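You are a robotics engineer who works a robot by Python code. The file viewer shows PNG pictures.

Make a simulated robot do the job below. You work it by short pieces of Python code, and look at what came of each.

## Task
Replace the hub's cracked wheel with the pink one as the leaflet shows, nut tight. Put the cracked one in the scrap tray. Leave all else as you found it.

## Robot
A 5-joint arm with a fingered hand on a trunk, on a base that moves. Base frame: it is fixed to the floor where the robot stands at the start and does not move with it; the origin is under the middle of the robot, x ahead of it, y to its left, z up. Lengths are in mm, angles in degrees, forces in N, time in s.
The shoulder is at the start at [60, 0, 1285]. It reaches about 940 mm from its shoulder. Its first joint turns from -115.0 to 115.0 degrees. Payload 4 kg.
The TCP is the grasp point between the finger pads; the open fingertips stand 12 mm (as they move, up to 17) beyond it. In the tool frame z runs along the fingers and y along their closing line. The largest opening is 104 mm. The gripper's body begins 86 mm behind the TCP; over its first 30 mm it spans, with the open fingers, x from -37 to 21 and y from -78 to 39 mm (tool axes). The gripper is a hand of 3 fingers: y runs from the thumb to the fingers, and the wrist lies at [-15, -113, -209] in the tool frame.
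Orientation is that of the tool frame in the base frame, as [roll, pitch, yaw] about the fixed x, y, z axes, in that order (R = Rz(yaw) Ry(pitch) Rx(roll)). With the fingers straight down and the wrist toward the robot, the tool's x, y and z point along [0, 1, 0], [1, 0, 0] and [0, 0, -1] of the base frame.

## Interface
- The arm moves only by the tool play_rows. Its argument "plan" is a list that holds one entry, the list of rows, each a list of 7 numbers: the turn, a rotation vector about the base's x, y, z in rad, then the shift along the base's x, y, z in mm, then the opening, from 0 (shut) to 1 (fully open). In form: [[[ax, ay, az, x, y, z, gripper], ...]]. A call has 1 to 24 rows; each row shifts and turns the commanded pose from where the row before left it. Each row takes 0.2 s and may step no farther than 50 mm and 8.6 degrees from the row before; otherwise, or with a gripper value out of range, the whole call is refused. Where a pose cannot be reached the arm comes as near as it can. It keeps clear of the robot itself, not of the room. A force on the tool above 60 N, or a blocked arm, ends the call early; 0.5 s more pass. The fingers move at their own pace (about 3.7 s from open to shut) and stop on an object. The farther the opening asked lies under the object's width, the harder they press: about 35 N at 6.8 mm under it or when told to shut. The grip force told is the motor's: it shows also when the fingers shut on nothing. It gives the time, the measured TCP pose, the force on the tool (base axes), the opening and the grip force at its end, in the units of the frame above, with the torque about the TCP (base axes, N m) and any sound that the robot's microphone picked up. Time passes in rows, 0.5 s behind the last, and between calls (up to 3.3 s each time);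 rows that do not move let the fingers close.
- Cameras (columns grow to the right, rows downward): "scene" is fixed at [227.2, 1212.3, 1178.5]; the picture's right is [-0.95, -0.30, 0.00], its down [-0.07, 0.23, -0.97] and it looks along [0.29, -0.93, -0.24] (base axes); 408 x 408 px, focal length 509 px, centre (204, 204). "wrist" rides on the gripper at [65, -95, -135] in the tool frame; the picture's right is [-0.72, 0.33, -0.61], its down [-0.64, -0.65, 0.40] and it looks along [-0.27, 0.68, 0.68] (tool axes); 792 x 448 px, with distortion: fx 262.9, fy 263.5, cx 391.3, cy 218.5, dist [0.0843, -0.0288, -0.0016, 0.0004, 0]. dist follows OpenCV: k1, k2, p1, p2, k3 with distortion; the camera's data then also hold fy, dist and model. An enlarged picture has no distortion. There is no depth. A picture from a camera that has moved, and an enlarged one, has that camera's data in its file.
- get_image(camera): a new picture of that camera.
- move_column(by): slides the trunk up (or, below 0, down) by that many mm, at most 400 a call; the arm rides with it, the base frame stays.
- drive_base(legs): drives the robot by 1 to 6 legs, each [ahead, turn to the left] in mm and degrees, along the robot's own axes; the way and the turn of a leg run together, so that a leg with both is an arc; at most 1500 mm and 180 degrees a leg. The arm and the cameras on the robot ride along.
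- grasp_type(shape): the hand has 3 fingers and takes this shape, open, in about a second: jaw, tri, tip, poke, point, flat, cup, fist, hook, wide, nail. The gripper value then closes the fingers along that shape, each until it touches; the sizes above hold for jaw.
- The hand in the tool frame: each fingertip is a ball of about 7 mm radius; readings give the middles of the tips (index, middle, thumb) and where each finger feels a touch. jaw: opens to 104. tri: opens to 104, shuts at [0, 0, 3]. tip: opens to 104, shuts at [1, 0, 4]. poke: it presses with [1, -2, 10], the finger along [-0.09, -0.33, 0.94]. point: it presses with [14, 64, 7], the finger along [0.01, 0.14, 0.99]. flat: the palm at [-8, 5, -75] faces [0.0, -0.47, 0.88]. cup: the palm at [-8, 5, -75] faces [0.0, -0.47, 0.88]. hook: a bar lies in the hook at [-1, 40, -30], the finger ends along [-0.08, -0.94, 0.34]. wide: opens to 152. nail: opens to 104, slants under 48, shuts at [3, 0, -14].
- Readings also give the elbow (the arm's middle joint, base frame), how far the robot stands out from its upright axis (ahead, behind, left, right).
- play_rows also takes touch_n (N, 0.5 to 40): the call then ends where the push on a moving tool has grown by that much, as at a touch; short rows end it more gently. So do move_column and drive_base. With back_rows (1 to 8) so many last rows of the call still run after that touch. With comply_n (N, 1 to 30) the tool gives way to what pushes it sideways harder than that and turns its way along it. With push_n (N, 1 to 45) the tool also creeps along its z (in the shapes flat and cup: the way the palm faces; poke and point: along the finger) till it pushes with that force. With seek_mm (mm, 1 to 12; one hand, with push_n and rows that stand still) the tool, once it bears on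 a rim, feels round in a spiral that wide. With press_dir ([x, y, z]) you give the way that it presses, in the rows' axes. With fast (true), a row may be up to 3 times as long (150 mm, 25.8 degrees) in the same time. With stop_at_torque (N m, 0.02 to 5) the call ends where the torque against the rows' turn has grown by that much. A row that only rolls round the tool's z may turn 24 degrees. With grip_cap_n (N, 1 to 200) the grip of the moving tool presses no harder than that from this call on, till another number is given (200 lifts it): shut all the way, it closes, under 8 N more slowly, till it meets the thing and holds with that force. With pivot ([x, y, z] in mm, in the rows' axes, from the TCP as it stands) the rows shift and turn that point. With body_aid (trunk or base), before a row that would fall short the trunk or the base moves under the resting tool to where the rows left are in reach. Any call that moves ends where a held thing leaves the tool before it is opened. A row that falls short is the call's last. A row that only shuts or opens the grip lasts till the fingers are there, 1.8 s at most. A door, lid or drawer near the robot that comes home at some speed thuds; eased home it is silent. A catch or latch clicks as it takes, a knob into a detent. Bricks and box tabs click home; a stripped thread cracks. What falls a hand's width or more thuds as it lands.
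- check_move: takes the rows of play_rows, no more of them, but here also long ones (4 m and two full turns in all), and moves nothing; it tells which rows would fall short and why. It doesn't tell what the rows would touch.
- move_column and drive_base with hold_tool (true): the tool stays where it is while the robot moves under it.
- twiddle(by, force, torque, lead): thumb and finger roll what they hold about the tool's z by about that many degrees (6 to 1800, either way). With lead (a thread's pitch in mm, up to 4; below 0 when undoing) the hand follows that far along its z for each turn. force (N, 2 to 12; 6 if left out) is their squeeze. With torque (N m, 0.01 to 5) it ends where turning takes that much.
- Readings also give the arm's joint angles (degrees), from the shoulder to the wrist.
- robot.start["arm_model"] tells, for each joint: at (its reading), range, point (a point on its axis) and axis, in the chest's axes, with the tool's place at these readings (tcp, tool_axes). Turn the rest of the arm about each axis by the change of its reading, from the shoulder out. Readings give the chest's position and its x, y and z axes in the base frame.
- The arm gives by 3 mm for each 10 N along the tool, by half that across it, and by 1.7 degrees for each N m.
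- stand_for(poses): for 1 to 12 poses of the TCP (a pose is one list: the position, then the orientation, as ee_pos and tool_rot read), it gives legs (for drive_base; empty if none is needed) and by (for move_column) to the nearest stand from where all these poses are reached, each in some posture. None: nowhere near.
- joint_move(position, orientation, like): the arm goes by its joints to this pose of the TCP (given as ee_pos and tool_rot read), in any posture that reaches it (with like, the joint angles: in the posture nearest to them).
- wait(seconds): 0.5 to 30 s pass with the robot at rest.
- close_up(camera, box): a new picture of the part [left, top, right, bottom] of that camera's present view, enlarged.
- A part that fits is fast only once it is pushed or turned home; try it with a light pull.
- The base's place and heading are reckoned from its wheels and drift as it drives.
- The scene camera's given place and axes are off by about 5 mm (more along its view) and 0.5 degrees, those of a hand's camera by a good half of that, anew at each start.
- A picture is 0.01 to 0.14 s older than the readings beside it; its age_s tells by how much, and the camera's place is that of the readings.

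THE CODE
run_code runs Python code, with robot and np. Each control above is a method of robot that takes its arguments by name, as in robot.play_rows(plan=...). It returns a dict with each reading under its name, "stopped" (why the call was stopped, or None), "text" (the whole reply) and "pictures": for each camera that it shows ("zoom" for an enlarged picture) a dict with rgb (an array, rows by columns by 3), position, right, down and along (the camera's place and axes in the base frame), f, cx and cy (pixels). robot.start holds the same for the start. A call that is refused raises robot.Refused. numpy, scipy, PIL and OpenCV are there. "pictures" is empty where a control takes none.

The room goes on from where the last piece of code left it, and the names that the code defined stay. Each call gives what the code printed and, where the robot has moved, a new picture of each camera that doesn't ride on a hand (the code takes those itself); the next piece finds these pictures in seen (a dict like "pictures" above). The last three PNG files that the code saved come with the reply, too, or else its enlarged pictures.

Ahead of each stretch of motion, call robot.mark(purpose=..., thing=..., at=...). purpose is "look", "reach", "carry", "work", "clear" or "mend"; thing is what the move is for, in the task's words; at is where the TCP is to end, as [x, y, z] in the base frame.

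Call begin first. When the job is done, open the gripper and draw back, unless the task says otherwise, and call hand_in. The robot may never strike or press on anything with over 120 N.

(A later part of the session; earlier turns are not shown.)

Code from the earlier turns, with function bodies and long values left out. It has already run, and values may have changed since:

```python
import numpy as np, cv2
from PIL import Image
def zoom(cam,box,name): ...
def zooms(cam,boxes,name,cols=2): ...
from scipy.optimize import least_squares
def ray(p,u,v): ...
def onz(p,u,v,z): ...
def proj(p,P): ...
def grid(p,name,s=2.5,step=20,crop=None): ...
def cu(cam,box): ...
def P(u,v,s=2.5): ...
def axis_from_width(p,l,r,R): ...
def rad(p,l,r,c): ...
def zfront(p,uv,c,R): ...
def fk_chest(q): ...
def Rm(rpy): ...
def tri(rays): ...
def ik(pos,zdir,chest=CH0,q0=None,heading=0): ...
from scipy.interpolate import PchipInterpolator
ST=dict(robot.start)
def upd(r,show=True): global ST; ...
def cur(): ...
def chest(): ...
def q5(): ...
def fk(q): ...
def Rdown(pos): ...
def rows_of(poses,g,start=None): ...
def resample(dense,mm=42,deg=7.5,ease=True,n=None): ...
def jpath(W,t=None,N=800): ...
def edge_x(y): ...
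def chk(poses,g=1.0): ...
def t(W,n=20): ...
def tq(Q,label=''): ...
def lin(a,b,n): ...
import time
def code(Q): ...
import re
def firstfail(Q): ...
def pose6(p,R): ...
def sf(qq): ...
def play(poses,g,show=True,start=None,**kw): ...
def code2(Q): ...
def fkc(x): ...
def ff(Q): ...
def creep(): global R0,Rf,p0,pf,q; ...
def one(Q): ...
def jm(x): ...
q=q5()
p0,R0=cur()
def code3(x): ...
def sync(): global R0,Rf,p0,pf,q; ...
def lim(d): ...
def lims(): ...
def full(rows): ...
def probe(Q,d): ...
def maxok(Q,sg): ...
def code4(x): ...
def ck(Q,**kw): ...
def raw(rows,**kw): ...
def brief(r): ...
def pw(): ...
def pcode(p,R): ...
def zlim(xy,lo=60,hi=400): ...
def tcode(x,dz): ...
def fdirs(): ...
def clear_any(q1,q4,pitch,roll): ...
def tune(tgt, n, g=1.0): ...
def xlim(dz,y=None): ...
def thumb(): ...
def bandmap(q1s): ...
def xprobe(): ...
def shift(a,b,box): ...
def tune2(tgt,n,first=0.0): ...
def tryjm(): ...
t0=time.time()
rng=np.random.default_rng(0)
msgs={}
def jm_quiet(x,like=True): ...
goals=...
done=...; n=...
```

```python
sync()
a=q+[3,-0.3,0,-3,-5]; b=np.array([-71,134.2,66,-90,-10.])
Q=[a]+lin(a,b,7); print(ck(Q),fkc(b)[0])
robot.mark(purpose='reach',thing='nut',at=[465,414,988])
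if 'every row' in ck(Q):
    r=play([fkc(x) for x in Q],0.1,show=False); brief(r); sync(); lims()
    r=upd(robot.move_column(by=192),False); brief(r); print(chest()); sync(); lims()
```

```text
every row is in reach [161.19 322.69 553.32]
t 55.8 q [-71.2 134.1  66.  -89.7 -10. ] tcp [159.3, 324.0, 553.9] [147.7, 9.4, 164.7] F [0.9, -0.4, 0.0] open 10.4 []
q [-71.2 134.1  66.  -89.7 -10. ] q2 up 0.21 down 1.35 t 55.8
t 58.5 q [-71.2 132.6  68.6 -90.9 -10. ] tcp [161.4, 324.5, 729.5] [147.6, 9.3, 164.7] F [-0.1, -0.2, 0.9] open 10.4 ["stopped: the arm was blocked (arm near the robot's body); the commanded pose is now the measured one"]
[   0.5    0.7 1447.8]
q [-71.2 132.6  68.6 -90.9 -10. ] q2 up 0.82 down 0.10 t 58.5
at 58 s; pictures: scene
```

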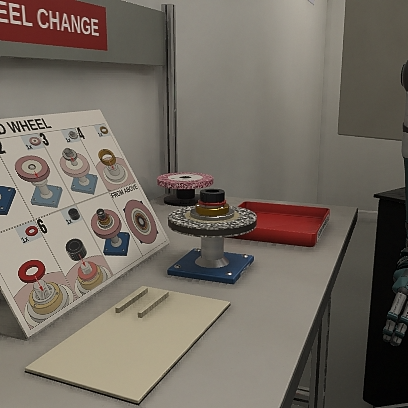

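```python
print(ST['trunk travel left (down, up)'])
xs=np.arange(129,136.01,0.2)
print('      '+''.join(str(int(round(x))%10) if abs(x-round(x))<.01 else ' ' for x in xs))
for a in (-110,-100,-90,-81,-75,-72,-70,-68,-66,-64,-62): print('%5d'%a,''.join(code3(np.array([a,x,68.6,-90.9,-10])) for x in xs))
zooms('scene',[[308,0,408,100],[308,90,408,190],[308,180,408,280],[308,270,408,370]],'a.png')
im=np.array(Image.open('a.png'));Image.fromarray((255*(im/255.)**0.5).astype(np.uint8)).save('a.png')
```

```text
[-962.0, 28.0]
      9    0    1    2    3    4    5    6
 -110 ------------------------------------
 -100 ------------------------------------
  -90 ------------------------------------
  -81 ------------------------------------
  -75 --------------------o..-------------
  -72 ------------------......------------
  -70 -----------------.......------------
  -68 ----------------.......-------------
  -66 ------------------------------------
  -64 ------------------------------------
  -62 ------------------------------------
at 58 s; pictures: scene, a.png
```

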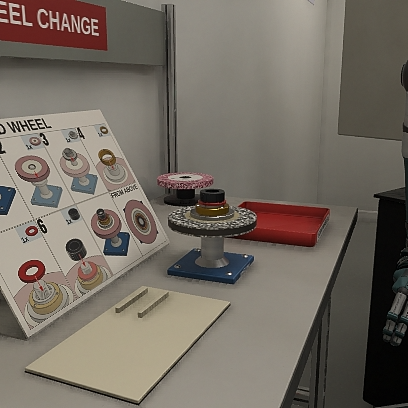

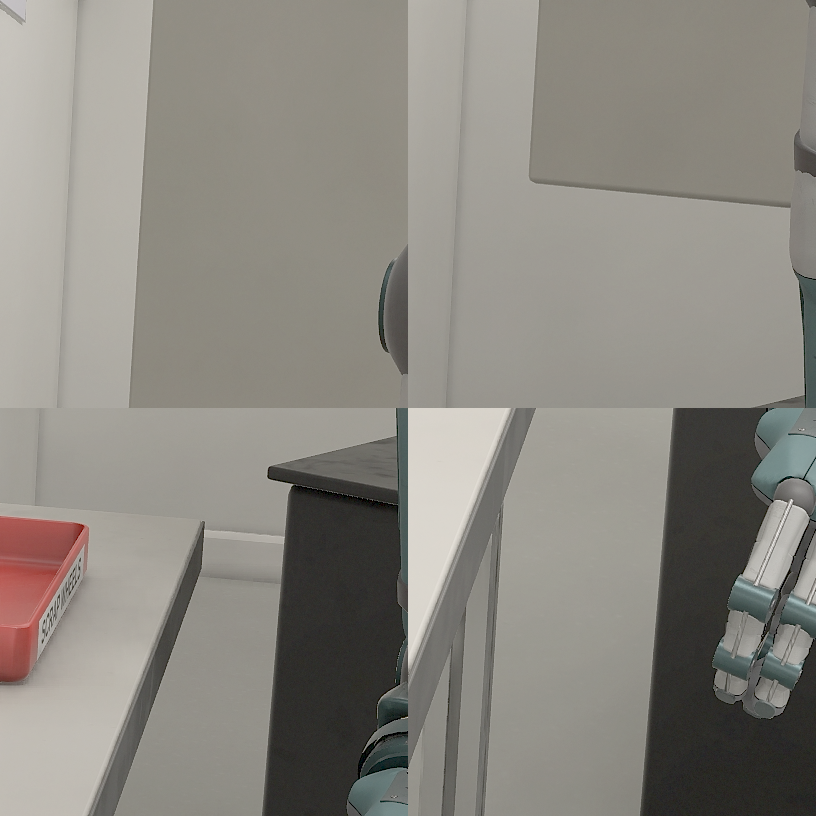

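```python
r=upd(robot.grasp_type(shape='tip'),False); brief(r); print(ST['fingertips']); sync(); lims()
for a in (-75,-72,-70,-68): print('%5d'%a,''.join(code3(np.array([a,x,68.6,-90.9,-10])) for x in xs))
```

```text
t 59.4 q [-71.2 132.7  68.4 -90.9 -10. ] tcp [161.5, 323.6, 729.5] [147.6, 9.3, 164.7] F [0.1, -0.4, -0.5] open 90.9 []
[[0.1, 57.4, 2.0], [-9.1, -3.8, -46.3], [-0.2, -57.7, 2.3]]
q [-71.2 132.7  68.4 -90.9 -10. ] q2 up 0.83 down 0.10 t 59.4
  -75 ---------------------...------------
  -72 ------------------......------------
  -70 ------------------......------------
  -68 ----------------........------------
at 75 s; pictures: scene
```

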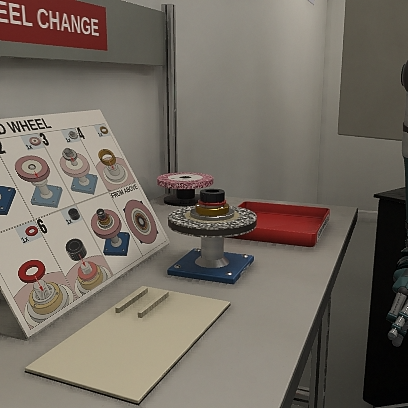

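```python
upd(robot.wait(seconds=0.5),False); sync()
def table_gap(P,r):
    dx=(edge_x(P[1])-P[0]); dz=max(P[2]-858,770-P[2])
    return (np.hypot(max(dx,0),max(dz,0)) if max(dx,dz)>0 else max(dx,dz))-r
def hand_pts(x,op=1.0):
    p,R,el,wr=fk_chest([x[0],x[1],0,x[2],0,x[3],x[4]]); p=p+chest(); el=el+chest(); wr=wr+chest()
    h=7+52*op
    d=dict(thumb=([0,-h,2],8),ip=([4,-25-30*op,-24],12),mcp=([8,-48,-58],14),idx=([0,h,2],8),pip=([0,45,-42],22),palm=([-10,-20,-100],35),fl=([-15,-71,-153],38),cam=([65,-95,-135],28))
    o={k:(p+R@np.array(v,float),r_) for k,(v,r_) in d.items()}; o['wrist']=(wr,47); return o
W=[q,[-71.5,133.05,52,-110,-10],[-71.5,133.05,36,-112,-12],[-70.5,133.0,29,-108,-25],[-70,133,29,-103,-50]]
f=PchipInterpolator([0,1,2,2.7,3.6],np.array(W,float)); Q=[f(t_) for t_ in np.linspace(0,3.6,21)[1:]]
for x in Q:
    g={k:round(table_gap(*v)) for k,v in hand_pts(x).items()}; print(x,g,hand_pts(x)['thumb'][0])
def greedy(Q,verbose=True):
    out=[]; off=0
    for x in Q:
        good=[o for o in off+np.arange(-1.5,1.51,0.25) if 'every row' in ck(out+[x+[0,o,-2*o,o,0]])]
        if not good: print('stuck at',x); break
        off=float(np.mean([min(good),max(good)])); out.append(x+[0,off,-2*off,off,0])
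        if verbose: print(x,'offsets %.2f..%.2f'%(min(good),max(good)))
    return out
print(ck(Q))
t0=time.time(); Qg=greedy(Q); print(time.time()-t0)
```

```text
[-71.28 132.79  65.49 -95.78 -10.  ] {'thumb': 104, 'ip': 101, 'mcp': 106, 'idx': 82, 'pip': 81, 'palm': 77, 'fl': 87, 'cam': 171, 'wrist': 96} [164.31 309.32 714.99]
[ -71.36  132.88   62.5  -100.32  -10.  ] {'thumb': 88, 'ip': 90, 'mcp': 100, 'idx': 77, 'pip': 76, 'palm': 73, 'fl': 82, 'cam': 165, 'wrist': 91} [174.21 340.   735.41]
[ -71.42  132.96   59.53 -104.27  -10.  ] {'thumb': 75, 'ip': 82, 'mcp': 94, 'idx': 73, 'pip': 73, 'palm': 69, 'fl': 78, 'cam': 159, 'wrist': 87} [182.87 367.01 756.4 ]
[ -71.47  133.01   56.57 -107.38  -10.  ] {'thumb': 68, 'ip': 77, 'mcp': 89, 'idx': 72, 'pip': 74, 'palm': 65, 'fl': 74, 'cam': 154, 'wrist': 83} [190.45 390.67 776.42]
[ -71.5   133.04   53.63 -109.42  -10.  ] {'thumb': 63, 'ip': 71, 'mcp': 85, 'idx': 78, 'pip': 78, 'palm': 62, 'fl': 70, 'cam': 149, 'wrist': 78} [197.27 411.65 794.06]
[ -71.5   133.05   50.68 -110.28  -10.01] {'thumb': 58, 'ip': 67, 'mcp': 80, 'idx': 85, 'pip': 83, 'palm': 60, 'fl': 66, 'cam': 144, 'wrist': 74} [203.71 430.95 808.66]
[ -71.5   133.05   47.61 -110.85  -10.15] {'thumb': 52, 'ip': 61, 'mcp': 75, 'idx': 95, 'pip': 90, 'palm': 60, 'fl': 61, 'cam': 139, 'wrist': 69} [210.29 449.99 823.78]
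[ -71.5   133.05   44.51 -111.32  -10.41] {'thumb': 47, 'ip': 56, 'mcp': 71, 'idx': 107, 'pip': 99, 'palm': 60, 'fl': 57, 'cam': 133, 'wrist': 64} [216.81 468.25 839.74]
[ -71.5   133.05   41.49 -111.68  -10.8 ] {'thumb': 42, 'ip': 52, 'mcp': 68, 'idx': 120, 'pip': 109, 'palm': 62, 'fl': 53, 'cam': 128, 'wrist': 59} [223.04 485.03 855.84]
[ -71.5   133.05   38.7  -111.91  -11.31] {'thumb': 39, 'ip': 50, 'mcp': 67, 'idx': 134, 'pip': 119, 'palm': 66, 'fl': 51, 'cam': 123, 'wrist': 55} [228.76 499.76 871.22]
[ -71.5   133.05   36.25 -112.    -11.92] {'thumb': 41, 'ip': 52, 'mcp': 69, 'idx': 146, 'pip': 128, 'palm': 70, 'fl': 50, 'cam': 119, 'wrist': 51} [233.84 512.03 884.92]
[ -71.39  133.04   33.91 -111.63  -13.47] {'thumb': 44, 'ip': 53, 'mcp': 70, 'idx': 156, 'pip': 136, 'palm': 74, 'fl': 48, 'cam': 113, 'wrist': 47} [240.94 522.73 896.87]
[ -71.09  133.03   31.56 -110.56  -16.69] {'thumb': 47, 'ip': 53, 'mcp': 69, 'idx': 163, 'pip': 142, 'palm': 76, 'fl': 46, 'cam': 104, 'wrist': 42} [252.26 532.17 907.26]
[ -70.75  133.01   29.73 -109.22  -20.8 ] {'thumb': 50, 'ip': 53, 'mcp': 67, 'idx': 167, 'pip': 144, 'palm': 78, 'fl': 45, 'cam': 94, 'wrist': 37} [264.35 538.18 914.26]
[ -70.5  133.    29.  -108.   -25. ] {'thumb': 50, 'ip': 51, 'mcp': 63, 'idx': 165, 'pip': 142, 'palm': 76, 'fl': 43, 'cam': 86, 'wrist': 34} [273.68 538.94 915.49]
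[ -70.36  133.     29.   -106.99  -29.19] {'thumb': 47, 'ip': 46, 'mcp': 58, 'idx': 160, 'pip': 138, 'palm': 74, 'fl': 41, 'cam': 80, 'wrist': 33} [280.58 536.26 913.23]
[ -70.22  133.     29.   -105.98  -33.81] {'thumb': 46, 'ip': 43, 'mcp': 53, 'idx': 154, 'pip': 133, 'palm': 71, 'fl': 40, 'cam': 73, 'wrist': 33} [287.63 533.07 911.57]
[ -70.11  133.     29.   -104.98  -38.84] {'thumb': 45, 'ip': 41, 'mcp': 48, 'idx': 148, 'pip': 127, 'palm': 68, 'fl': 38, 'cam': 65, 'wrist': 32} [294.61 529.44 910.64]
[ -70.04  133.     29.   -103.99  -44.24] {'thumb': 45, 'ip': 40, 'mcp': 44, 'idx': 143, 'pip': 122, 'palm': 65, 'fl': 37, 'cam': 57, 'wrist': 31} [301.27 525.46 910.53]
[ -70.  133.   29. -103.  -50.] {'thumb': 45, 'ip': 40, 'mcp': 41, 'idx': 137, 'pip': 116, 'palm': 62, 'fl': 36, 'cam': 49, 'wrist': 31} [307.38 521.22 911.32]
row 16, 17, 18, 19, 20 (row 16: body; short by 3.0 mm and 2.0 degrees
[-71.28 132.79  65.49 -95.78 -10.  ] offsets 0.00..0.75
[ -71.36  132.88   62.5  -100.32  -10.  ] offsets 0.12..0.62
[ -71.42  132.96   59.53 -104.27  -10.  ] offsets -0.38..0.38
[ -71.47  133.01   56.57 -107.38  -10.  ] offsets -0.25..0.50
[ -71.5   133.04   53.63 -109.42  -10.  ] offsets -0.62..0.12
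[ -71.5   133.05   50.68 -110.28  -10.01] offsets -0.50..0.25
[ -71.5   133.05   47.61 -110.85  -10.15] offsets -0.62..0.12
[ -71.5   133.05   44.51 -111.32  -10.41] offsets -0.25..0.25
[ -71.5   133.05   41.49 -111.68  -10.8 ] offsets -0.50..0.25
[ -71.5   133.05   38.7  -111.91  -11.31] offsets -0.38..0.38
[ -71.5   133.05   36.25 -112.    -11.92] offsets -0.50..0.25
[ -71.39  133.04   33.91 -111.63  -13.47] offsets -0.38..0.38
[ -71.09  133.03   31.56 -110.56  -16.69] offsets -0.25..0.50
[ -70.75  133.01   29.73 -109.22  -20.8 ] offsets -0.12..0.88
[ -70.5  133.    29.  -108.   -25. ] offsets -0.62..0.88
[ -70.36  133.     29.   -106.99  -29.19] offsets -0.12..1.62
[ -70.22  133.     29.   -105.98  -33.81] offsets -0.50..1.25
[ -70.11  133.     29.   -104.98  -38.84] offsets -0.12..1.38
[ -70.04  133.     29.   -103.99  -44.24] offsets -0.62..1.12
[ -70.  133.   29. -103.  -50.] offsets -0.50..1.00
64.74832463264465
at 105 s; pictures: scene
```

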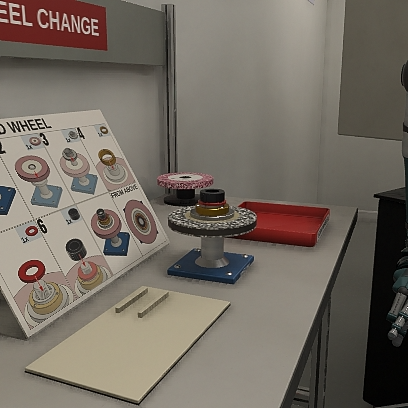

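```python
r=play([fkc(x) for x in Qg],1.0,show=False); brief(r); sync(); print('thumb',thumb())
def lim2(sg):
    ok=0
    for o in (0.3,0.6,1,1.5,2,3,4,6,9):
        if 'every row' in ck([q+[0,sg*o,-2*sg*o,sg*o,0]]): ok=o
        else: break
    return ok
print('up',lim2(1),'down',lim2(-1))
W1=robot.get_image(camera='wrist')['pictures']['wrist']; grid(W1,'w.png',s=1.5,step=40)
Zt=cu('scene',[250,190,408,348]); grid(Zt,'a.png')
```

```text
t 110.5 q [ -71.   133.7   29.3 -109.3  -18.9] tcp [243.7, 541.5, 968.0] [89.2, 15.1, 149.7] F [-0.2, 0.4, 0.1] open 97.5 ["out of reach, approached as far as the arm can: row 14 (row 14: the arm would meet the robot's body; short by 7.0 mm and 2.0 degrees)"]
thumb [257.29 535.32 911.43]
up 2 down 2
at 113 s; pictures: scene, w.png, a.png
```

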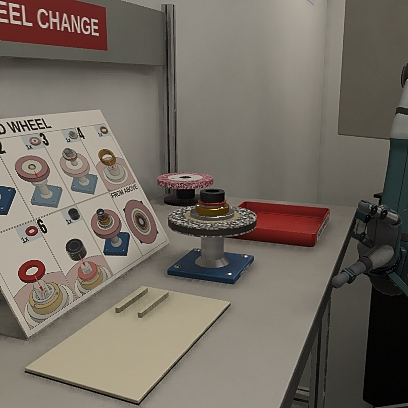

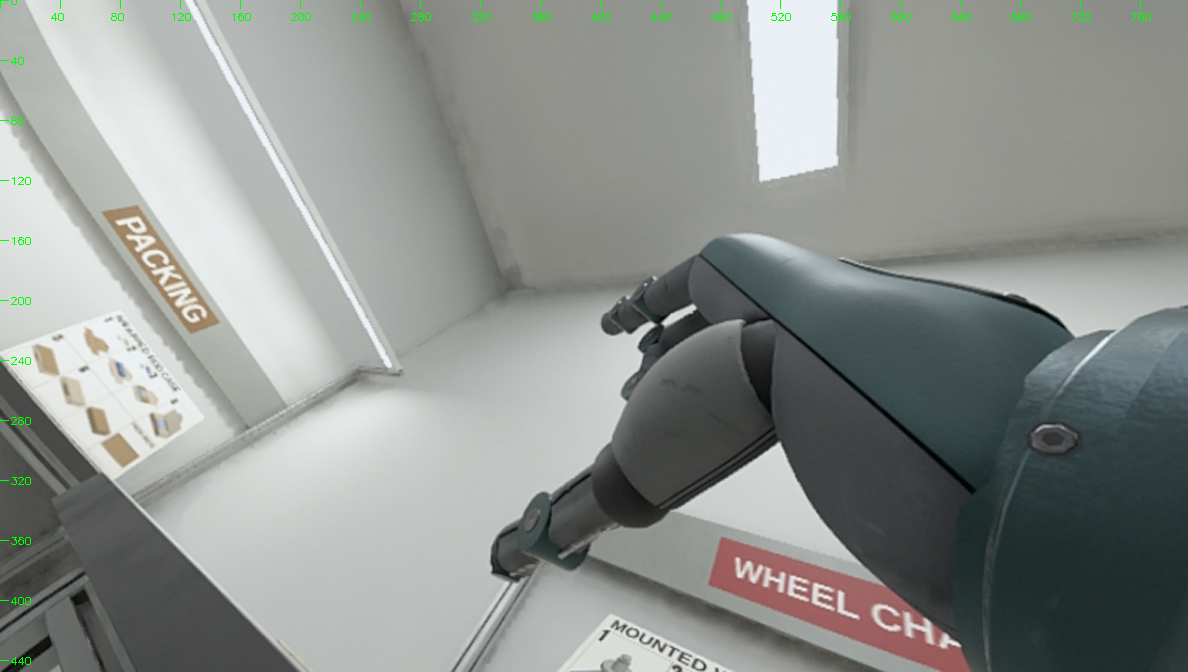

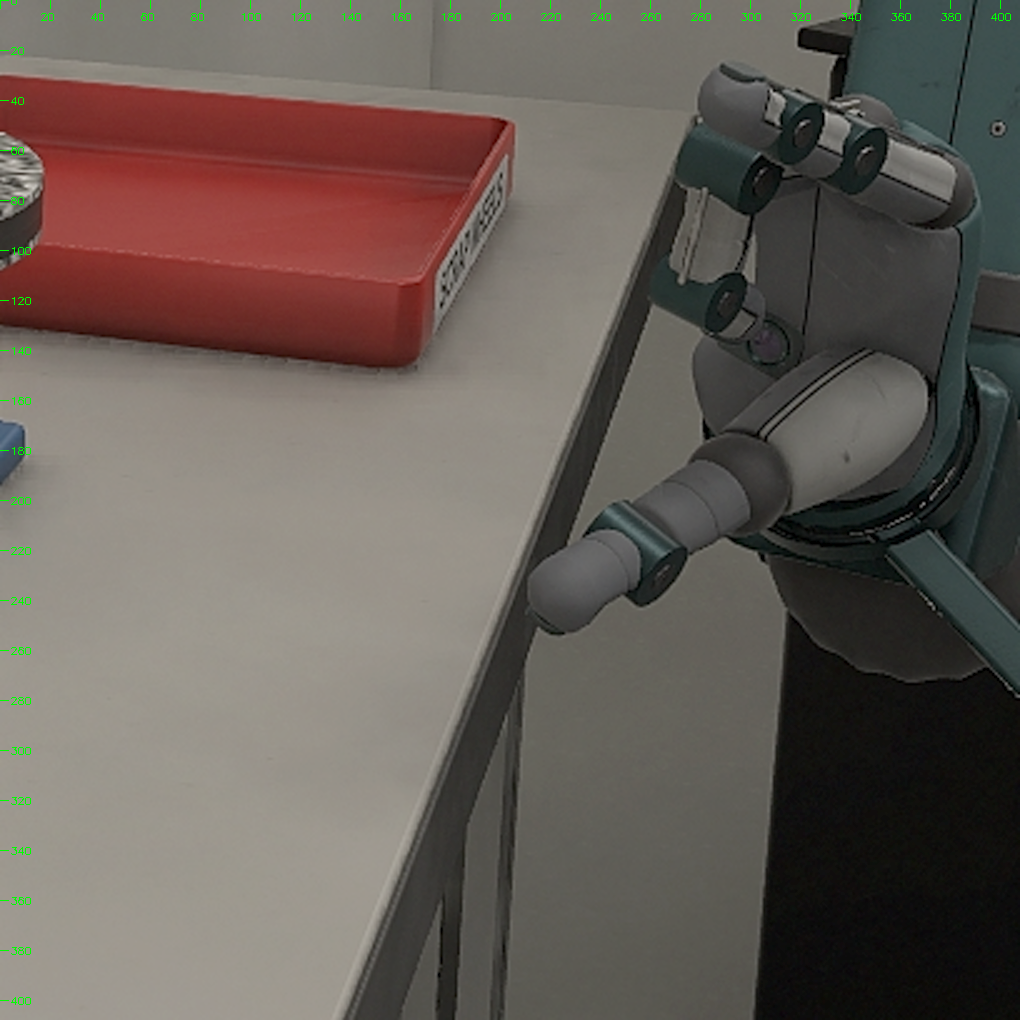

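```python
print(W1['position'])
sync()
a=q+[0.2,-0.55,1.1,0.3,-3]; b=np.array([-70,133.1,30,-95.5,-52.])
Q=[a]+lin(a,b,7)
for x in (Q[3],Q[-1],b+[0,0,0,5,0]):
    print(x,{k:round(table_gap(*v)) for k,v in hand_pts(x).items()},hand_pts(x)['thumb'][0])
print(ck(Q))
robot.mark(purpose='mend',thing='arm posture, on the way to the nut',at=[float(v) for v in fkc(b)[0]])
r=play([fkc(x) for x in Q],1.0,show=False); brief(r); sync(); print('thumb',thumb())
if 'out of reach' not in r['text']:
    d=133.0-q[1]; b=q+[0,d,-2*d,d+8,0]; Q=lin(q,b,14)
    r=play([fkc(x) for x in Q],1.0,show=False,touch_n=3); print(r['text']); sync(); print('thumb',thumb())
```

```text
[143.2 446.1 855.9]
[ -70.46  133.13   30.23 -103.21  -34.8 ] {'thumb': 27, 'ip': 27, 'mcp': 42, 'idx': 134, 'pip': 117, 'palm': 62, 'fl': 38, 'cam': 76, 'wrist': 36} [284.8  528.16 892.98]
[-70.  133.1  30.  -95.5 -52. ] {'thumb': 13, 'ip': 9, 'mcp': 17, 'idx': 97, 'pip': 84, 'palm': 44, 'fl': 30, 'cam': 50, 'wrist': 33} [308.58 517.98 878.61]
[-70.  133.1  30.  -90.5 -52. ] {'thumb': -6, 'ip': -7, 'mcp': 7, 'idx': 74, 'pip': 67, 'palm': 35, 'fl': 28, 'cam': 51, 'wrist': 33} [308.85 518.72 860.2 ]
every row is in reach
STOPPED: stopped in row 2: the arm was blocked (arm near the robot's body); the commanded pose is now the measured one
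t 115.3 q [ -71.   133.8   29.2 -109.2  -18.8] tcp [243.6, 541.5, 967.7] [89.2, 15.1, 149.6] F [0.6, -0.7, 0.4] open 97.5 ["stopped in row 2: the arm was blocked (arm near the robot's body); the commanded pose is now the measured one"]
thumb [257.18 535.29 911.13]
STOPPED: stopped in row 11: the arm was blocked (arm near the robot's body); the commanded pose is now the measured one
time: 118.0
ee_pos: [246.6, 548.9, 949.4]
tool_rot: [94.3, 15.7, 151.0]
ft_force: [0.4, 0.2, -0.2]
ft_torque: [0.0, 0.02, 0.01]
opening: 97.5
finger_force: 0.0
shape: tip
fingertips: [[0.5, 57.5, 2.4], [-9.4, -4.3, -47.4], [0.4, -58.5, 0.7]]
joint angles: [-70.9, 133.7, 0.0, 29.4, 0.0, -104.5, -18.5]
elbow: [132.4, 207.1, 1188.7]
joints allow a turn about the tool's z of: [0.0, 0.0]
trunk travel left (down, up): [-962.0, 28.0]
robot x, y, heading: [-0.2, 1.2, -0.2]
stands out: [286.0, 286.0, 573.0, 326.0]
chest position: [-0.1, 0.2, 1447.8]
chest axes: [[1.0, 0.0, 0.0], [0.0, 1.0, 0.0], [0.0, 0.0, 1.0]]
stops so far: 12
stopped in row 11: the arm was blocked (arm near the robot's body); the commanded pose is now the measured one
thumb [258.29 538.2  893.08]
at 118 s; pictures: scene
```

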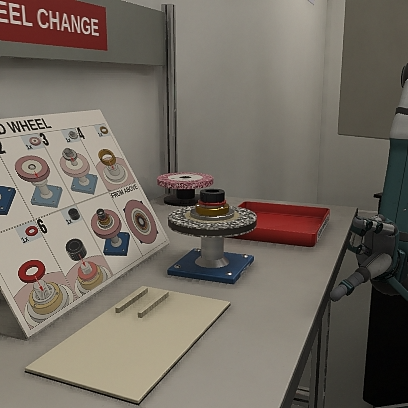

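```python
def bad(r): return bool(r['stopped']) or 'out of reach' in r['text']
WK=np.array([0,1,-2,1,0.])
sync(); a=q-0.8*WK
r=play([fkc(a)]*3,1.0,show=False); brief(r); sync()
if not bad(r):
    b=np.array([-70,q[1],q[2],-97.5+(163.1-q[1]-q[2]),-52.]); b+=WK*(132.9-q[1])*0.7
    r=play([fkc(x) for x in lin(q,b,8)],1.0,show=False); brief(r); sync(); print('thumb',thumb())
```

```text
t 120.8 q [ -71.   132.5   31.7 -105.6  -18.5] tcp [244.3, 547.0, 950.0] [94.3, 15.8, 151.0] F [0.0, 0.6, 1.1] open 97.5 []
t 122.8 q [-70.  133.5  30.  -98.2 -50.7] tcp [277.5, 543.1, 925.7] [91.0, 44.7, 132.9] F [0.0, -0.5, 0.5] open 97.5 []
thumb [305.08 512.94 883.83]
at 123 s; pictures: scene
```

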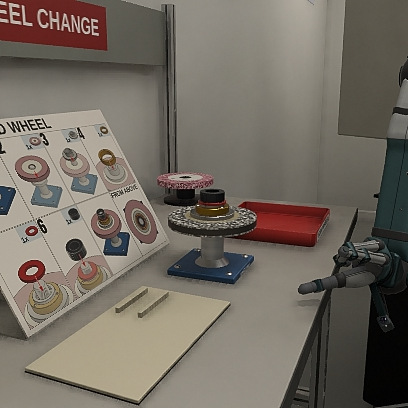

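```python
sync()
b=q-1.0*WK+[0,0,0,9,0]; Q=lin(q-0.4*WK,b,16)
r=play([fkc(x) for x in Q],1.0,show=False,touch_n=3); print(r['text']); sync(); print('thumb',thumb())
Zt=cu('scene',[270,240,400,370]); grid(Zt,'a.png',s=2)
```

```text
STOPPED: stopped in row 16: the force on the tool changed by as much as was asked; the commanded pose now lies on the row's line, as far along as the tool got
time: 129.0
ee_pos: [279.2, 550.2, 907.2]
tool_rot: [97.9, 47.0, 137.9]
ft_force: [1.7, 0.4, 2.9]
ft_torque: [-0.07, -0.13, 0.01]
opening: 97.2
finger_force: 0.1
shape: tip
fingertips: [[0.5, 57.5, 2.4], [-9.4, -4.3, -47.4], [-1.6, -57.0, 1.2]]
touch: [-, -, [1.5, -65.0, 6.7]]
joint angles: [-70.0, 132.9, 0.0, 30.9, 0.0, -93.2, -50.8]
elbow: [134.8, 210.0, 1188.8]
joints allow a turn about the tool's z of: [0.0, 0.0]
trunk travel left (down, up): [-962.0, 28.0]
robot x, y, heading: [-0.2, 1.2, -0.2]
stands out: [320.0, 286.0, 597.0, 326.0]
chest position: [-0.1, 0.1, 1447.9]
chest axes: [[1.0, -0.0001, 0.0], [0.0001, 1.0, 0.0], [0.0, 0.0, 1.0]]
stops so far: 12
stopped in row 16: the force on the tool changed by as much as was asked; the commanded pose now lies on the row's line, as far along as the tool got
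thumb [306.28 516.77 869.75]
at 129 s; pictures: scene, a.png
```

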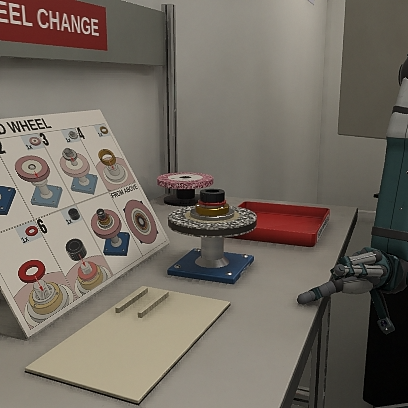

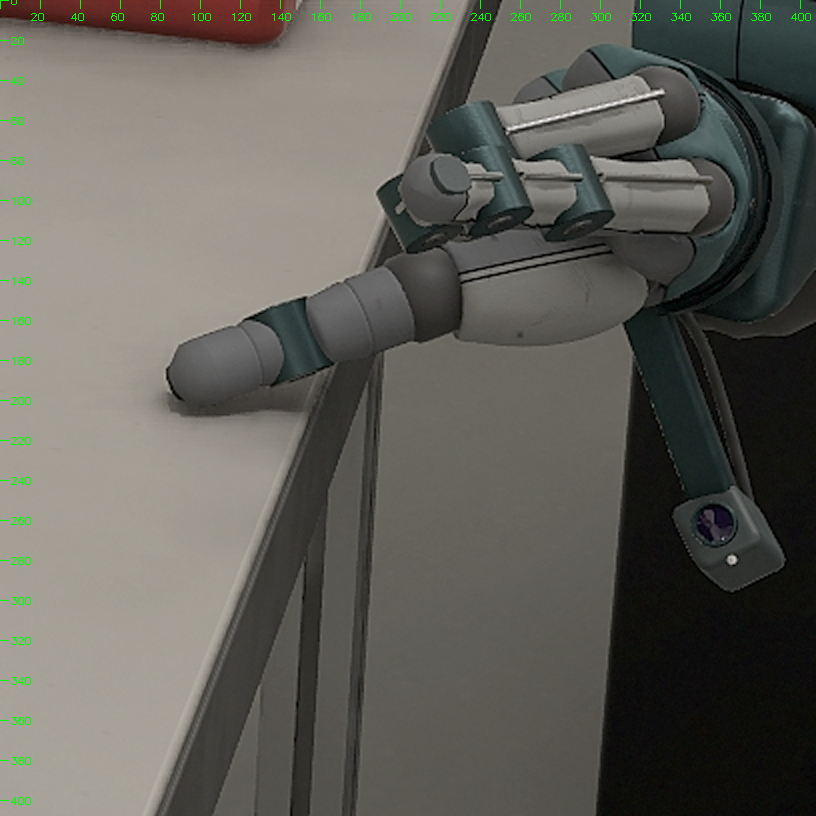

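```python
sync(); print('contact',p0+R0@np.array([1.5,-65,6.7]))
r=play([fkc(x) for x in lin(q,q+[0,0,0,0.7,0]-0.3*WK,4)],1.0,show=False); brief(r); sync(); print('up',lim2(1),'down',lim2(-1))
for k in range(2):
    r=play([fkc(x) for x in lin(q,q-1.5*WK+[0,0,0,0.6,0],10)],1.0,show=False); brief(r); sync(); print('up',lim2(1),'down',lim2(-1))
    if abs(ST['ft_force'][2])>9: break
```

```text
contact [312.34 517.16 861.57]
t 130.6 q [-70.  132.2  32.2 -93.2 -51. ] tcp [278.3, 548.8, 904.4] [98.5, 47.3, 138.2] F [-2.8, 0.5, 6.3] open 99.4 []
up 1.5 down 1
t 132.7 q [-70.2 132.   32.4 -93.2 -51.2] tcp [277.0, 550.6, 905.1] [98.4, 47.6, 138.2] F [1.2, 1.6, 7.2] open 99.8 []
up 2 down 1
t 135.2 q [-70.1 131.9  32.9 -93.4 -51.1] tcp [278.0, 548.8, 904.9] [98.6, 47.5, 138.2] F [-1.9, 1.8, 7.2] open 99.8 []
up 1.5 down 1
at 135 s; pictures: scene
```

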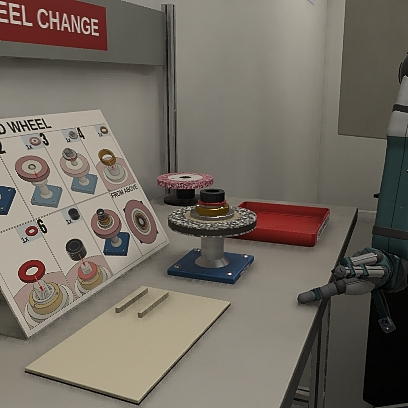

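```python
def strip(q1=None,lo=-4,hi=3):
    q1=q[0] if q1 is None else q1
    xs=np.round(q[1]+np.arange(lo,hi,0.2),1); s=[x for x in xs if code3(np.array([q1,x,85,-90,-30.]))!='-']
    print('strip',q1,(min(s),max(s)) if s else None)
strip()
r=upd(robot.move_column(by=9),False); brief(r); print(chest()); sync(); strip()
```

```text
strip -70.1 (132.3, 132.7)
t 136.0 q [-70.  132.4  32.1 -93.1 -50.8] tcp [279.3, 549.0, 911.6] [99.0, 47.3, 138.7] F [-1.1, -0.3, 2.3] open 102.2 []
[  -0.5    1.1 1457.8]
strip -70.0 (132.6, 132.8)
at 136 s; pictures: scene
```

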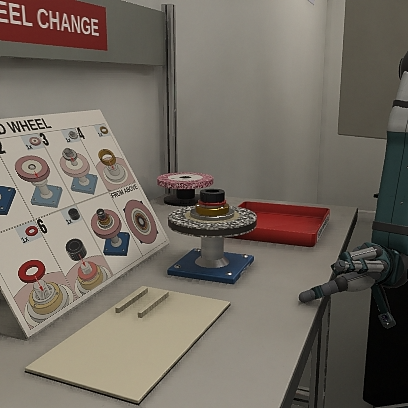

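```python
sync()
r=play([fkc(x) for x in lin(q,q+[0,0,0,2.4,0],4)],0.84,show=False); brief(r); sync()
up,_=fdirs()
r=upd(robot.play_rows(plan=[[[0,0,0,0,0,0,1.0]]*3],push_n=40,press_dir=[float(v) for v in up]),False); brief(r); sync(); strip()
```

```text
t 137.3 q [-69.9 132.9  31.1 -90.3 -50.5] tcp [280.1, 550.6, 901.3] [102.3, 47.8, 141.1] F [0.2, 0.1, -0.2] open 12.8 []
t 138.1 q [-69.9 132.9  31.2 -90.4 -50.6] tcp [280.5, 550.9, 902.8] [102.3, 47.9, 141.1] F [-0.1, 0.9, 3.3] open 96.2 ["out of reach, approached as far as the arm can: row 1 (row 1: the arm would meet the robot's body; short by 0.0 mm and 0.0 degrees)", "stopped in row 1: the arm was blocked (arm near the robot's body); the commanded pose is now the measured one"]
strip -69.9 (132.5, 133.1)
at 142 s; pictures: scene
```

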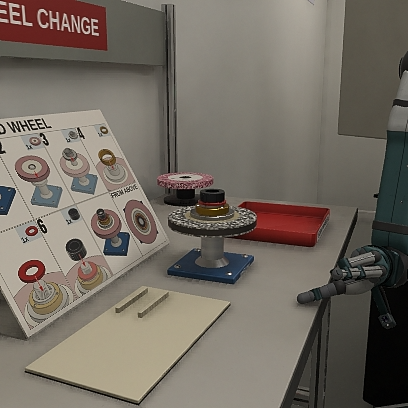

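```python
sync()
r=play([fkc(x) for x in lin(q,q+[0,0,0,0.8,0]-0.5*WK,4)],1.0,show=False); brief(r); sync()
r=play([fkc(x) for x in lin(q,q-1.0*WK,5)],1.0,show=False); brief(r); sync()
r=upd(robot.move_column(by=5),False); brief(r); print(chest()); sync(); strip()
r=upd(robot.wait(seconds=0.5),False); brief(r)
```

```text
t 144.2 q [-70.2 132.1  32.4 -90.1 -51.3] tcp [278.9, 551.7, 902.2] [103.0, 48.7, 141.7] F [2.1, 0.5, 7.9] open 98.9 []
t 145.3 q [-70.  131.7  33.4 -90.4 -51.2] tcp [279.2, 549.7, 902.6] [103.3, 48.8, 141.8] F [-3.5, -0.3, 9.9] open 98.9 []
t 145.9 q [-69.9 130.6  35.  -90.8 -51.8] tcp [281.8, 550.7, 903.9] [103.2, 49.3, 141.4] F [-0.2, 0.4, 7.5] open 98.9 ['stopped: the arm was blocked (hand on something outside, left, 0.86 m up); the commanded pose is now the measured one']
[  -0.3    0.4 1457.4]
strip -69.9 (131.2, 131.6)
t 146.4 q [-70.2 131.1  34.1 -90.5 -52. ] tcp [279.8, 550.4, 903.2] [102.9, 49.4, 141.4] F [2.1, 0.3, 8.0] open 98.9 []
at 146 s; pictures: scene
```

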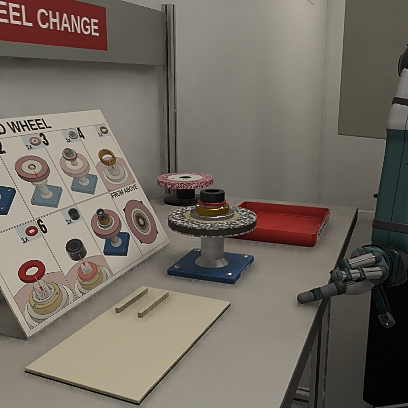

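```python
def free_lift():
    sync(); ok=0
    for d in (2,4,7,11,16,22,30,45):
        Q=lin(q,q+np.array([0,-1,1.2,-0.2,0])*d,max(1,int(d/2)))
        if 'every row' in ck(Q): ok=d
        else: break
    return ok
def cycle(n,fmin=6.5):
    for k in range(n):
        sync()
        if ST['ft_force'][2]<fmin:
            dp=min(1.3,(9.5-ST['ft_force'][2])*0.25)
            r=play([fkc(x) for x in lin(q,q+[0,0,0,dp,0]+0.05*WK,2)],1.0,show=False); print('press',end=' '); brief(r)
        r=upd(robot.move_column(by=5),False); brief(r)
        if not r['stopped'] or np.linalg.norm(ST['ft_force'])>16 or abs(chest()[2]-1457.5)>3: print('changed',chest()); break
cycle(6); print('free lift',free_lift()); strip()
```

```text
t 147.0 q [-70.4 130.5  35.  -90.7 -52.7] tcp [276.5, 554.5, 904.6] [102.7, 50.1, 141.4] F [1.9, 0.2, 4.8] open 98.9 ['stopped: the arm was blocked (hand on something outside, left, 0.86 m up); the commanded pose is now the measured one']
STOPPED: stopped in row 2: the arm was blocked (hand on something outside); the commanded pose is now the measured one
press t 147.9 q [-70.4 130.   35.7 -90.8 -53.1] tcp [276.6, 555.1, 906.1] [102.7, 50.4, 141.1] F [1.7, 0.9, 4.5] open 98.9 ['stopped in row 2: the arm was blocked (hand on something outside); the commanded pose is now the measured one']
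t 148.5 q [-70.6 129.7  36.  -90.9 -53.3] tcp [276.0, 555.2, 906.7] [102.6, 50.8, 141.3] F [-0.7, -0.2, 3.4] open 98.9 ['stopped: the arm was blocked (hand on something outside, left, 0.86 m up); the commanded pose is now the measured one']
press t 149.0 q [-70.5 129.7  36.  -90.9 -53.2] tcp [277.3, 556.6, 906.7] [102.7, 50.6, 141.3] F [-1.0, 0.5, 2.3] open 98.9 []
t 149.6 q [-70.5 129.5  36.3 -90.9 -53.5] tcp [277.1, 557.1, 907.0] [102.7, 50.9, 141.1] F [0.8, -0.2, 2.4] open 98.9 ['stopped: the arm was blocked (hand on something outside, left, 0.86 m up); the commanded pose is now the measured one']
press t 150.1 q [-70.6 129.6  36.3 -90.9 -53.5] tcp [276.9, 556.1, 907.9] [102.7, 50.9, 141.2] F [1.2, 0.7, 2.8] open 98.9 []
t 150.7 q [-70.7 129.4  36.5 -90.9 -53.7] tcp [275.9, 556.7, 907.8] [102.8, 51.3, 141.4] F [0.3, 0.3, 2.2] open 98.9 ['stopped: the arm was blocked (hand on something outside, left, 0.86 m up); the commanded pose is now the measured one']
STOPPED: stopped in row 2: the arm was blocked (hand on something outside); the commanded pose is now the measured one
press t 151.4 q [-70.7 129.2  36.8 -90.8 -53.9] tcp [275.8, 557.0, 907.9] [102.8, 51.3, 141.4] F [0.8, -0.7, 2.3] open 98.9 ['stopped in row 2: the arm was blocked (hand on something outside); the commanded pose is now the measured one']
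t 152.0 q [-70.7 129.1  37.1 -90.9 -54. ] tcp [275.6, 557.9, 907.8] [102.9, 51.4, 141.5] F [-0.5, -0.7, 1.6] open 98.9 ['stopped: the arm was blocked (hand on something outside, left, 0.86 m up); the commanded pose is now the measured one']
press t 152.9 q [-70.8 129.2  36.8 -89.9 -54.2] tcp [274.9, 558.0, 904.8] [104.1, 51.9, 142.4] F [0.8, 0.4, 4.0] open 98.9 []
t 153.5 q [-70.9 128.9  37.2 -89.9 -54.5] tcp [275.7, 558.2, 904.9] [104.0, 52.3, 142.4] F [-0.4, -1.5, 3.6] open 98.9 ['stopped: the arm was blocked (hand on something outside, left, 0.86 m up); the commanded pose is now the measured one']
free lift 0
strip -70.9 (129.1, 129.7)
at 154 s; pictures: scene
```

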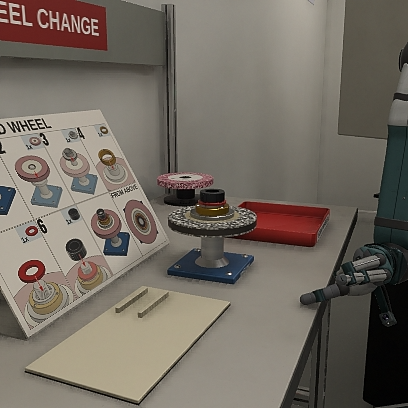

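```python
def cycle(n,fmin=5.5,ftar=10,roll=-50):
    bias=0.15
    for k in range(n):
        sync()
        if ST['ft_force'][2]<fmin:
            mm=min(6,(ftar-ST['ft_force'][2])*0.8)
            dr=float(np.clip(roll-q[4],0,mm*0.5/1.2)); dp=(mm-1.2*dr)/3.6
            a=q+bias*WK; b=a+[np.clip(-70-q[0],-0.2,0.2),0,0,dp,dr]
            f0=ST['ft_force'][2]
            r=play([fkc(x) for x in lin(a,b,3)],1.0,show=False)
            print('  press bias %.2f'%bias,q5(),ST['ft_force'],'blocked' if r['stopped'] else '')
            if ST['ft_force'][2]<f0+1.5: bias=min(bias+0.15,0.6); continue
            if q5()[1]>q[1]-0.1: bias=max(0.05,bias-0.07)
        r=upd(robot.move_column(by=5),False); print(ST['time'],q5(),ST['ft_force'],thumb())
        if not r['stopped'] or np.linalg.norm(ST['ft_force'])>16 or abs(chest()[2]-1457.5)>3: print('changed',chest(),r['stopped']); break
        sync()
        if 'every row' in ck(lin(q,q+np.array([0,-1,1.2,-0.2,0])*3,2)): print('free'); break
cycle(16); print('free lift',free_lift()); strip(lo=-12)
```

```text
press bias 0.15 [-70.6 128.4  38.  -89.2 -52.9] [-2.8, -1.3, 7.9] 
155.2 [-70.5 127.5  39.5 -89.4 -53.3] [-0.9, 0.5, 4.6] [305.   516.55 867.05]
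  press bias 0.15 [-70.2 127.6  39.4 -88.7 -51.8] [-1.9, -0.5, 10.4] 
157.1 [-70.5 127.7  39.  -88.6 -51.7] [2.3, -0.9, 5.5] [305.17 517.   867.72]
changed [  -0.    -0.3 1462.2] None
free lift 0
strip -70.5 (118.9, 128.5)
at 157 s; pictures: scene
```

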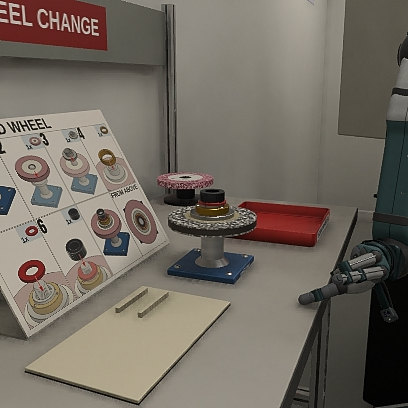

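```python
def bm(q1s,hi=None):
    sync(); q2s=np.arange(np.ceil(q[1])+1 if hi is None else hi,99,-0.5)
    print('     '+''.join(str(int(x)//10%10) if x==int(x) else ' ' for x in q2s));print('     '+''.join(str(int(x)%10) if x==int(x) else ' ' for x in q2s))
    for q1 in q1s: print('%4d'%q1,''.join(code3(np.array([q1,q2,85,-90,-30.])) for q2 in q2s))
bm((-90,-80,-75,-70,-66,-62,-56,-50))
```

```text
2 2 2 2 2 2 2 2 2 2 1 1 1 1 1 1 1 1 1 1 0 0 0 0 0 0 0 0 0 0 
     9 8 7 6 5 4 3 2 1 0 9 8 7 6 5 4 3 2 1 0 9 8 7 6 5 4 3 2 1 0 
 -90 -------------oooooo---------------------oooooooooooooooooooo
 -80 --------------oooooo---------------------ooooooooooooooooooo
 -75 -----------------oooo---------------------oooooooooooooooooo
 -70 -oo----------------------------------------ooooooooooooooooo
 -66 ---oo---------------------------------------oooooooooooooooo
 -62 --------------------------------------------oooooooooooooooo
 -56 ------------------------------------oooooooooooooooooooooooo
 -50 -oo-------------------------oooooooooooooooooooooooooooooooo
at 157 s; pictures: scene
```

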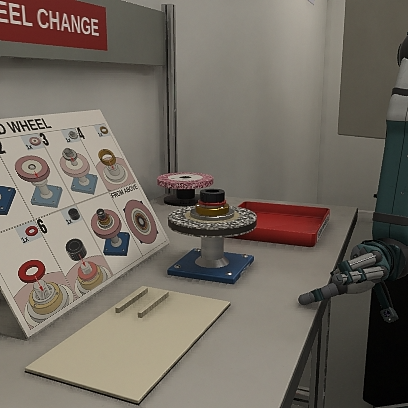

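```python
def cycle(n,fmin=6.5,ftar=10.5,roll=-51):
    bias=0.15; z0=chest()[2]
    for k in range(n):
        sync()
        if ST['ft_force'][2]<fmin:
            mm=min(6,(ftar-ST['ft_force'][2])*0.8)
            dr=float(np.clip(roll-q[4],0,mm*0.4/1.2)); dp=(mm-1.2*dr)/3.5
            a=q+bias*WK; b=a+[np.clip(-70.5-q[0],-0.15,0.15),0,0,dp,dr]
            f0=ST['ft_force'][2]
            r=play([fkc(x) for x in lin(a,b,3)+[b-0.15*WK,b-0.35*WK]],1.0,show=False)
            print('  press bias %.2f'%bias,q5(),ST['ft_force'],'blocked' if r['stopped'] else '')
            if ST['ft_force'][2]<f0+1.5 and q5()[1]>q[1]-0.7: bias=min(bias+0.1,0.6); continue
            if r['stopped']: continue
        r=upd(robot.move_column(by=3.5),False); print(ST['time'],q5(),ST['ft_force'],thumb(),'' if r['stopped'] else 'NOT STOPPED')
        if np.linalg.norm(ST['ft_force'])>16 or abs(chest()[2]-z0)>6: print('changed',chest(),r['stopped']); break
        sync()
        if 'every row' in ck(lin(q,q+np.array([0,-1,1.0,0,0])*2,1)): print('free'); break
cycle(14); print('free lift',free_lift()); bm((-75,-70,-66))
```

```text
press bias 0.15 [-70.3 127.3  39.8 -88.1 -51.1] [-0.9, -1.1, 10.7] 
158.8 [-70.4 126.6  40.8 -88.3 -51.8] [1.5, 0.1, 7.3] [305.54 517.62 869.01] 
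159.4 [-70.6 126.2  41.5 -88.4 -52.3] [1.3, -0.5, 4.8] [304.05 517.47 870.46] 
  press bias 0.15 [-70.2 125.9  41.8 -87.4 -51.2] [-3.6, -0.2, 8.7] 
161.2 [-70.2 125.3  42.7 -87.4 -51.7] [0.5, 0.3, 5.7] [306.77 518.61 870.26] 
STOPPED: stopped in row 4: the arm was blocked (hand on something outside); the commanded pose is now the measured one
  press bias 0.15 [-70.5 124.9  43.1 -87.  -52. ] [-0.3, -0.2, 5.7] blocked
STOPPED: stopped in row 4: the arm was blocked (hand on something outside); the commanded pose is now the measured one
  press bias 0.25 [-70.1 123.8  44.6 -86.4 -51.9] [-2.0, 0.2, 6.3] blocked
  press bias 0.25 [-70.6 124.3  43.6 -85.3 -51.5] [2.2, -0.7, 8.5] 
165.5 [-70.7 123.6  44.7 -85.5 -52.2] [2.1, -0.2, 7.3] [306.95 522.18 868.6 ] 
free
free lift 4
     2 2 2 2 2 2 1 1 1 1 1 1 1 1 1 1 0 0 0 0 0 0 0 0 0 0 
     5 4 3 2 1 0 9 8 7 6 5 4 3 2 1 0 9 8 7 6 5 4 3 2 1 0 
 -75 -oooooooooooo----------------ooooooooooooooooooooooo
 -70 o-o-----oooooooooo------------oooooooooooooooooooooo
 -66 o---------ooooooooooooooooo-----oooooooooooooooooooo
at 166 s; pictures: scene
```

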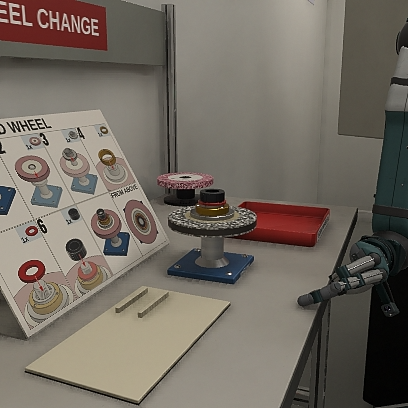

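```python
bm((-80,-77,-74,-72,-71,-70,-68,-66,-64,-62,-60,-58,-56,-53,-50))
```

```text
2 2 2 2 2 2 1 1 1 1 1 1 1 1 1 1 0 0 0 0 0 0 0 0 0 0 
     5 4 3 2 1 0 9 8 7 6 5 4 3 2 1 0 9 8 7 6 5 4 3 2 1 0 
 -80 oooooooooooo----------------oooooooooooooooooooooooo
 -77 oooooooooooo----------------oooooooooooooooooooooooo
 -74 -oooooooooooo----------------ooooooooooooooooooooooo
 -72 --oooooooooooo----------------oooooooooooooooooooooo
 -71 o-o----oooooooo---------------oooooooooooooooooooooo
 -70 o-o-----oooooooooo------------oooooooooooooooooooooo
 -68 oo-------ooooooooooooo---------ooooooooooooooooooooo
 -66 o---------ooooooooooooooooo-----oooooooooooooooooooo
 -64 o--------------------------------ooooooooooooooooooo
 -62 ----------ooooooooooooooo-----oooooooooooooooooooooo
 -60 o--------ooooooo-----------ooooooooooooooooooooooooo
 -58 oo----------------------ooooooooooooooooooooooooo..o
 -56 oooo-----------------ooooooooooooooooooooooooooooooo
 -53 -----------------ooooooooooooooooooooooooooooooooooo
 -50 -------------ooooooooooooooooooooooooooooooooooooooo
at 166 s; pictures: scene
```

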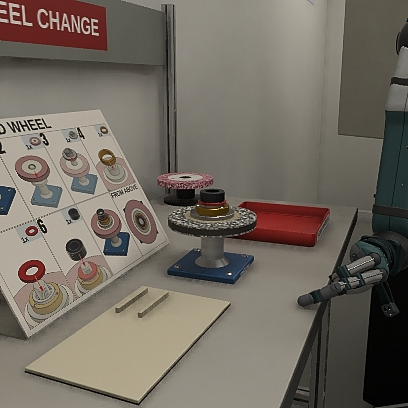

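```python
sync()
q1s=np.arange(-73,-62.9,0.33)
print('      '+''.join(str(abs(int(round(x)))%10) if abs(x-round(x))<.12 else ' ' for x in q1s))
for q2 in (124,123.3,122.6,122,121.3,120.6,120,119.3,118.5,117,115.5,114,113,112,111,110,109):
    print('%5.1f'%q2,''.join(code3(np.array([a,q2,85,-90,-30.])) for a in q1s))
def solve_pitch(q1,q2,q4,roll,z):
    f=lambda p: hand_pts([q1,q2,q4,p[0],roll])['thumb'][0][2]-z
    return np.array([q1,q2,q4,least_squares(f,[-75]).x[0],roll])
for a in ((-71.6,122.5,45,-45,873),(-70,120.6,44,-32,877),(-66,119,42,-15,880),(-65.6,115,39,-5,880),(-66,112.5,36,0,878)):
    x=solve_pitch(*a); print(x,{k:round(table_gap(*v)) for k,v in hand_pts(x).items()},hand_pts(x)['thumb'][0],hand_pts(x)['idx'][0])
```

```text
3  2  1  0  9  8  7  6  5  4  3
124.0 oooooooooo---------------------
123.3 oooooo-------------------------
122.6 ooooo--------------------------
122.0 oooooo-------------------------
121.3 oooooooooo---------------------
120.6 ooooooooooooooooo--------------
120.0 ooooooooooooooooooooooooooo---o
119.3 ooooooooooooooooooooooooooo---o
118.5 ooooooooooooooooooooooooooo---o
117.0 --------ooooooooooooooooooo---o
115.5 ------------ooooooooooooooo---o
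114.0 ----------------ooooooooooo---o
113.0 -------------------oooooooo---o
112.0 ---------------------oooooo---o
111.0 ------------------------ooo---o
110.0 ooooooooooo--------------------
109.0 ooooooooooooooooooooooooooo---o
[-71.6  122.5   45.   -86.22 -45.  ] {'thumb': 7, 'ip': 11, 'mcp': 33, 'idx': 90, 'pip': 89, 'palm': 62, 'fl': 55, 'cam': 70, 'wrist': 53} [292.35 542.87 873.  ] [248.09 620.92 949.64]
[-70.   120.6   44.   -82.75 -32.  ] {'thumb': 11, 'ip': 18, 'mcp': 37, 'idx': 101, 'pip': 97, 'palm': 66, 'fl': 54, 'cam': 68, 'wrist': 49} [300.02 565.28 877.  ] [273.26 637.76 966.18]
[-66.   119.    42.   -77.01 -15.  ] {'thumb': 14, 'ip': 25, 'mcp': 45, 'idx': 112, 'pip': 108, 'palm': 72, 'fl': 55, 'cam': 55, 'wrist': 44} [326.7  579.79 880.  ] [329.26 645.51 977.97]
[-65.6  115.    39.   -58.41  -5.  ] {'thumb': 14, 'ip': 30, 'mcp': 56, 'idx': 101, 'pip': 106, 'palm': 85, 'fl': 81, 'cam': 74, 'wrist': 79} [331.46 615.34 880.  ] [356.95 691.41 966.53]
[-66.   112.5   36.   -41.71   0.  ] {'thumb': 12, 'ip': 31, 'mcp': 61, 'idx': 82, 'pip': 95, 'palm': 90, 'fl': 100, 'cam': 95, 'wrist': 111} [325.34 631.19 878.  ] [364.06 718.15 947.72]
at 166 s; pictures: scene
```

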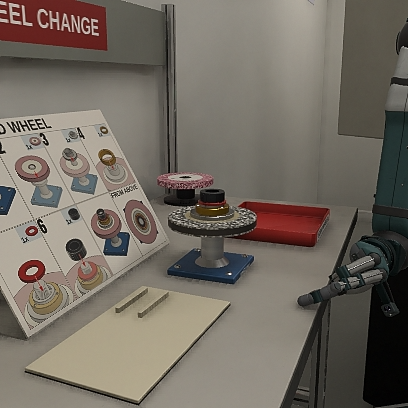

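```python
sync()
W=[q]+[solve_pitch(*a) for a in ((-71.7,123.3,45,-50,866),(-71.9,122.3,46,-46,872),(-70.6,121.1,46,-38,878),(-68,120.1,46,-27,882),(-65.4,119.2,45,-16,884),(-65.0,116.5,43,-8,884),(-65.0,112.0,40,0,880))]
f=PchipInterpolator([0,2,4,7,10,13,17,23],np.array(W,float)); Q=[f(t_) for t_ in range(1,24)]
print(ck(Q)); print([min(round(table_gap(*v)) for k,v in hand_pts(x).items() if k not in('thumb','ip')) for x in Q])
c=ck(Q); k=99 if 'every' in c else int(re.search(r'row (\d+)',c).group(1))
if k>18:
    robot.mark(purpose='mend',thing='arm posture, on the way to the nut',at=[float(v) for v in fkc(Q[-1])[0]])
    r=play([fkc(x) for x in Q],1.0,show=False); brief(r); print(thumb()); bm((-70,-67,-66,-65,-64.4))
```

```text
every row is in reach
[23, 27, 30, 34, 36, 36, 36, 37, 37, 39, 38, 36, 37, 40, 44, 50, 53, 55, 56, 58, 59, 60, 61]
t 168.0 q [-68.4 121.2  44.5 -86.2 -28.2] tcp [296.2, 586.7, 924.8] [115.2, 27.7, 152.9] F [0.9, 0.7, 0.2] open 98.0 ["out of reach, approached as far as the arm can: row 10 (row 10: the arm would meet the robot's body; short by 4.0 mm and 2.0 degrees)"]
[307.73 552.97 876.41]
     2 2 2 2 1 1 1 1 1 1 1 1 1 1 0 0 0 0 0 0 0 0 0 0 
     3 2 1 0 9 8 7 6 5 4 3 2 1 0 9 8 7 6 5 4 3 2 1 0 
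 -70 --ooooo----------------------ooooooooooooooooooo
 -67 ------------------------------oooooooooooooooooo
 -66 -------------------------------ooooooooooooooooo
 -65 -------------------------------ooooooooooooooooo
 -64 -------------------------------ooooooooooooooooo
at 168 s; pictures: scene
```

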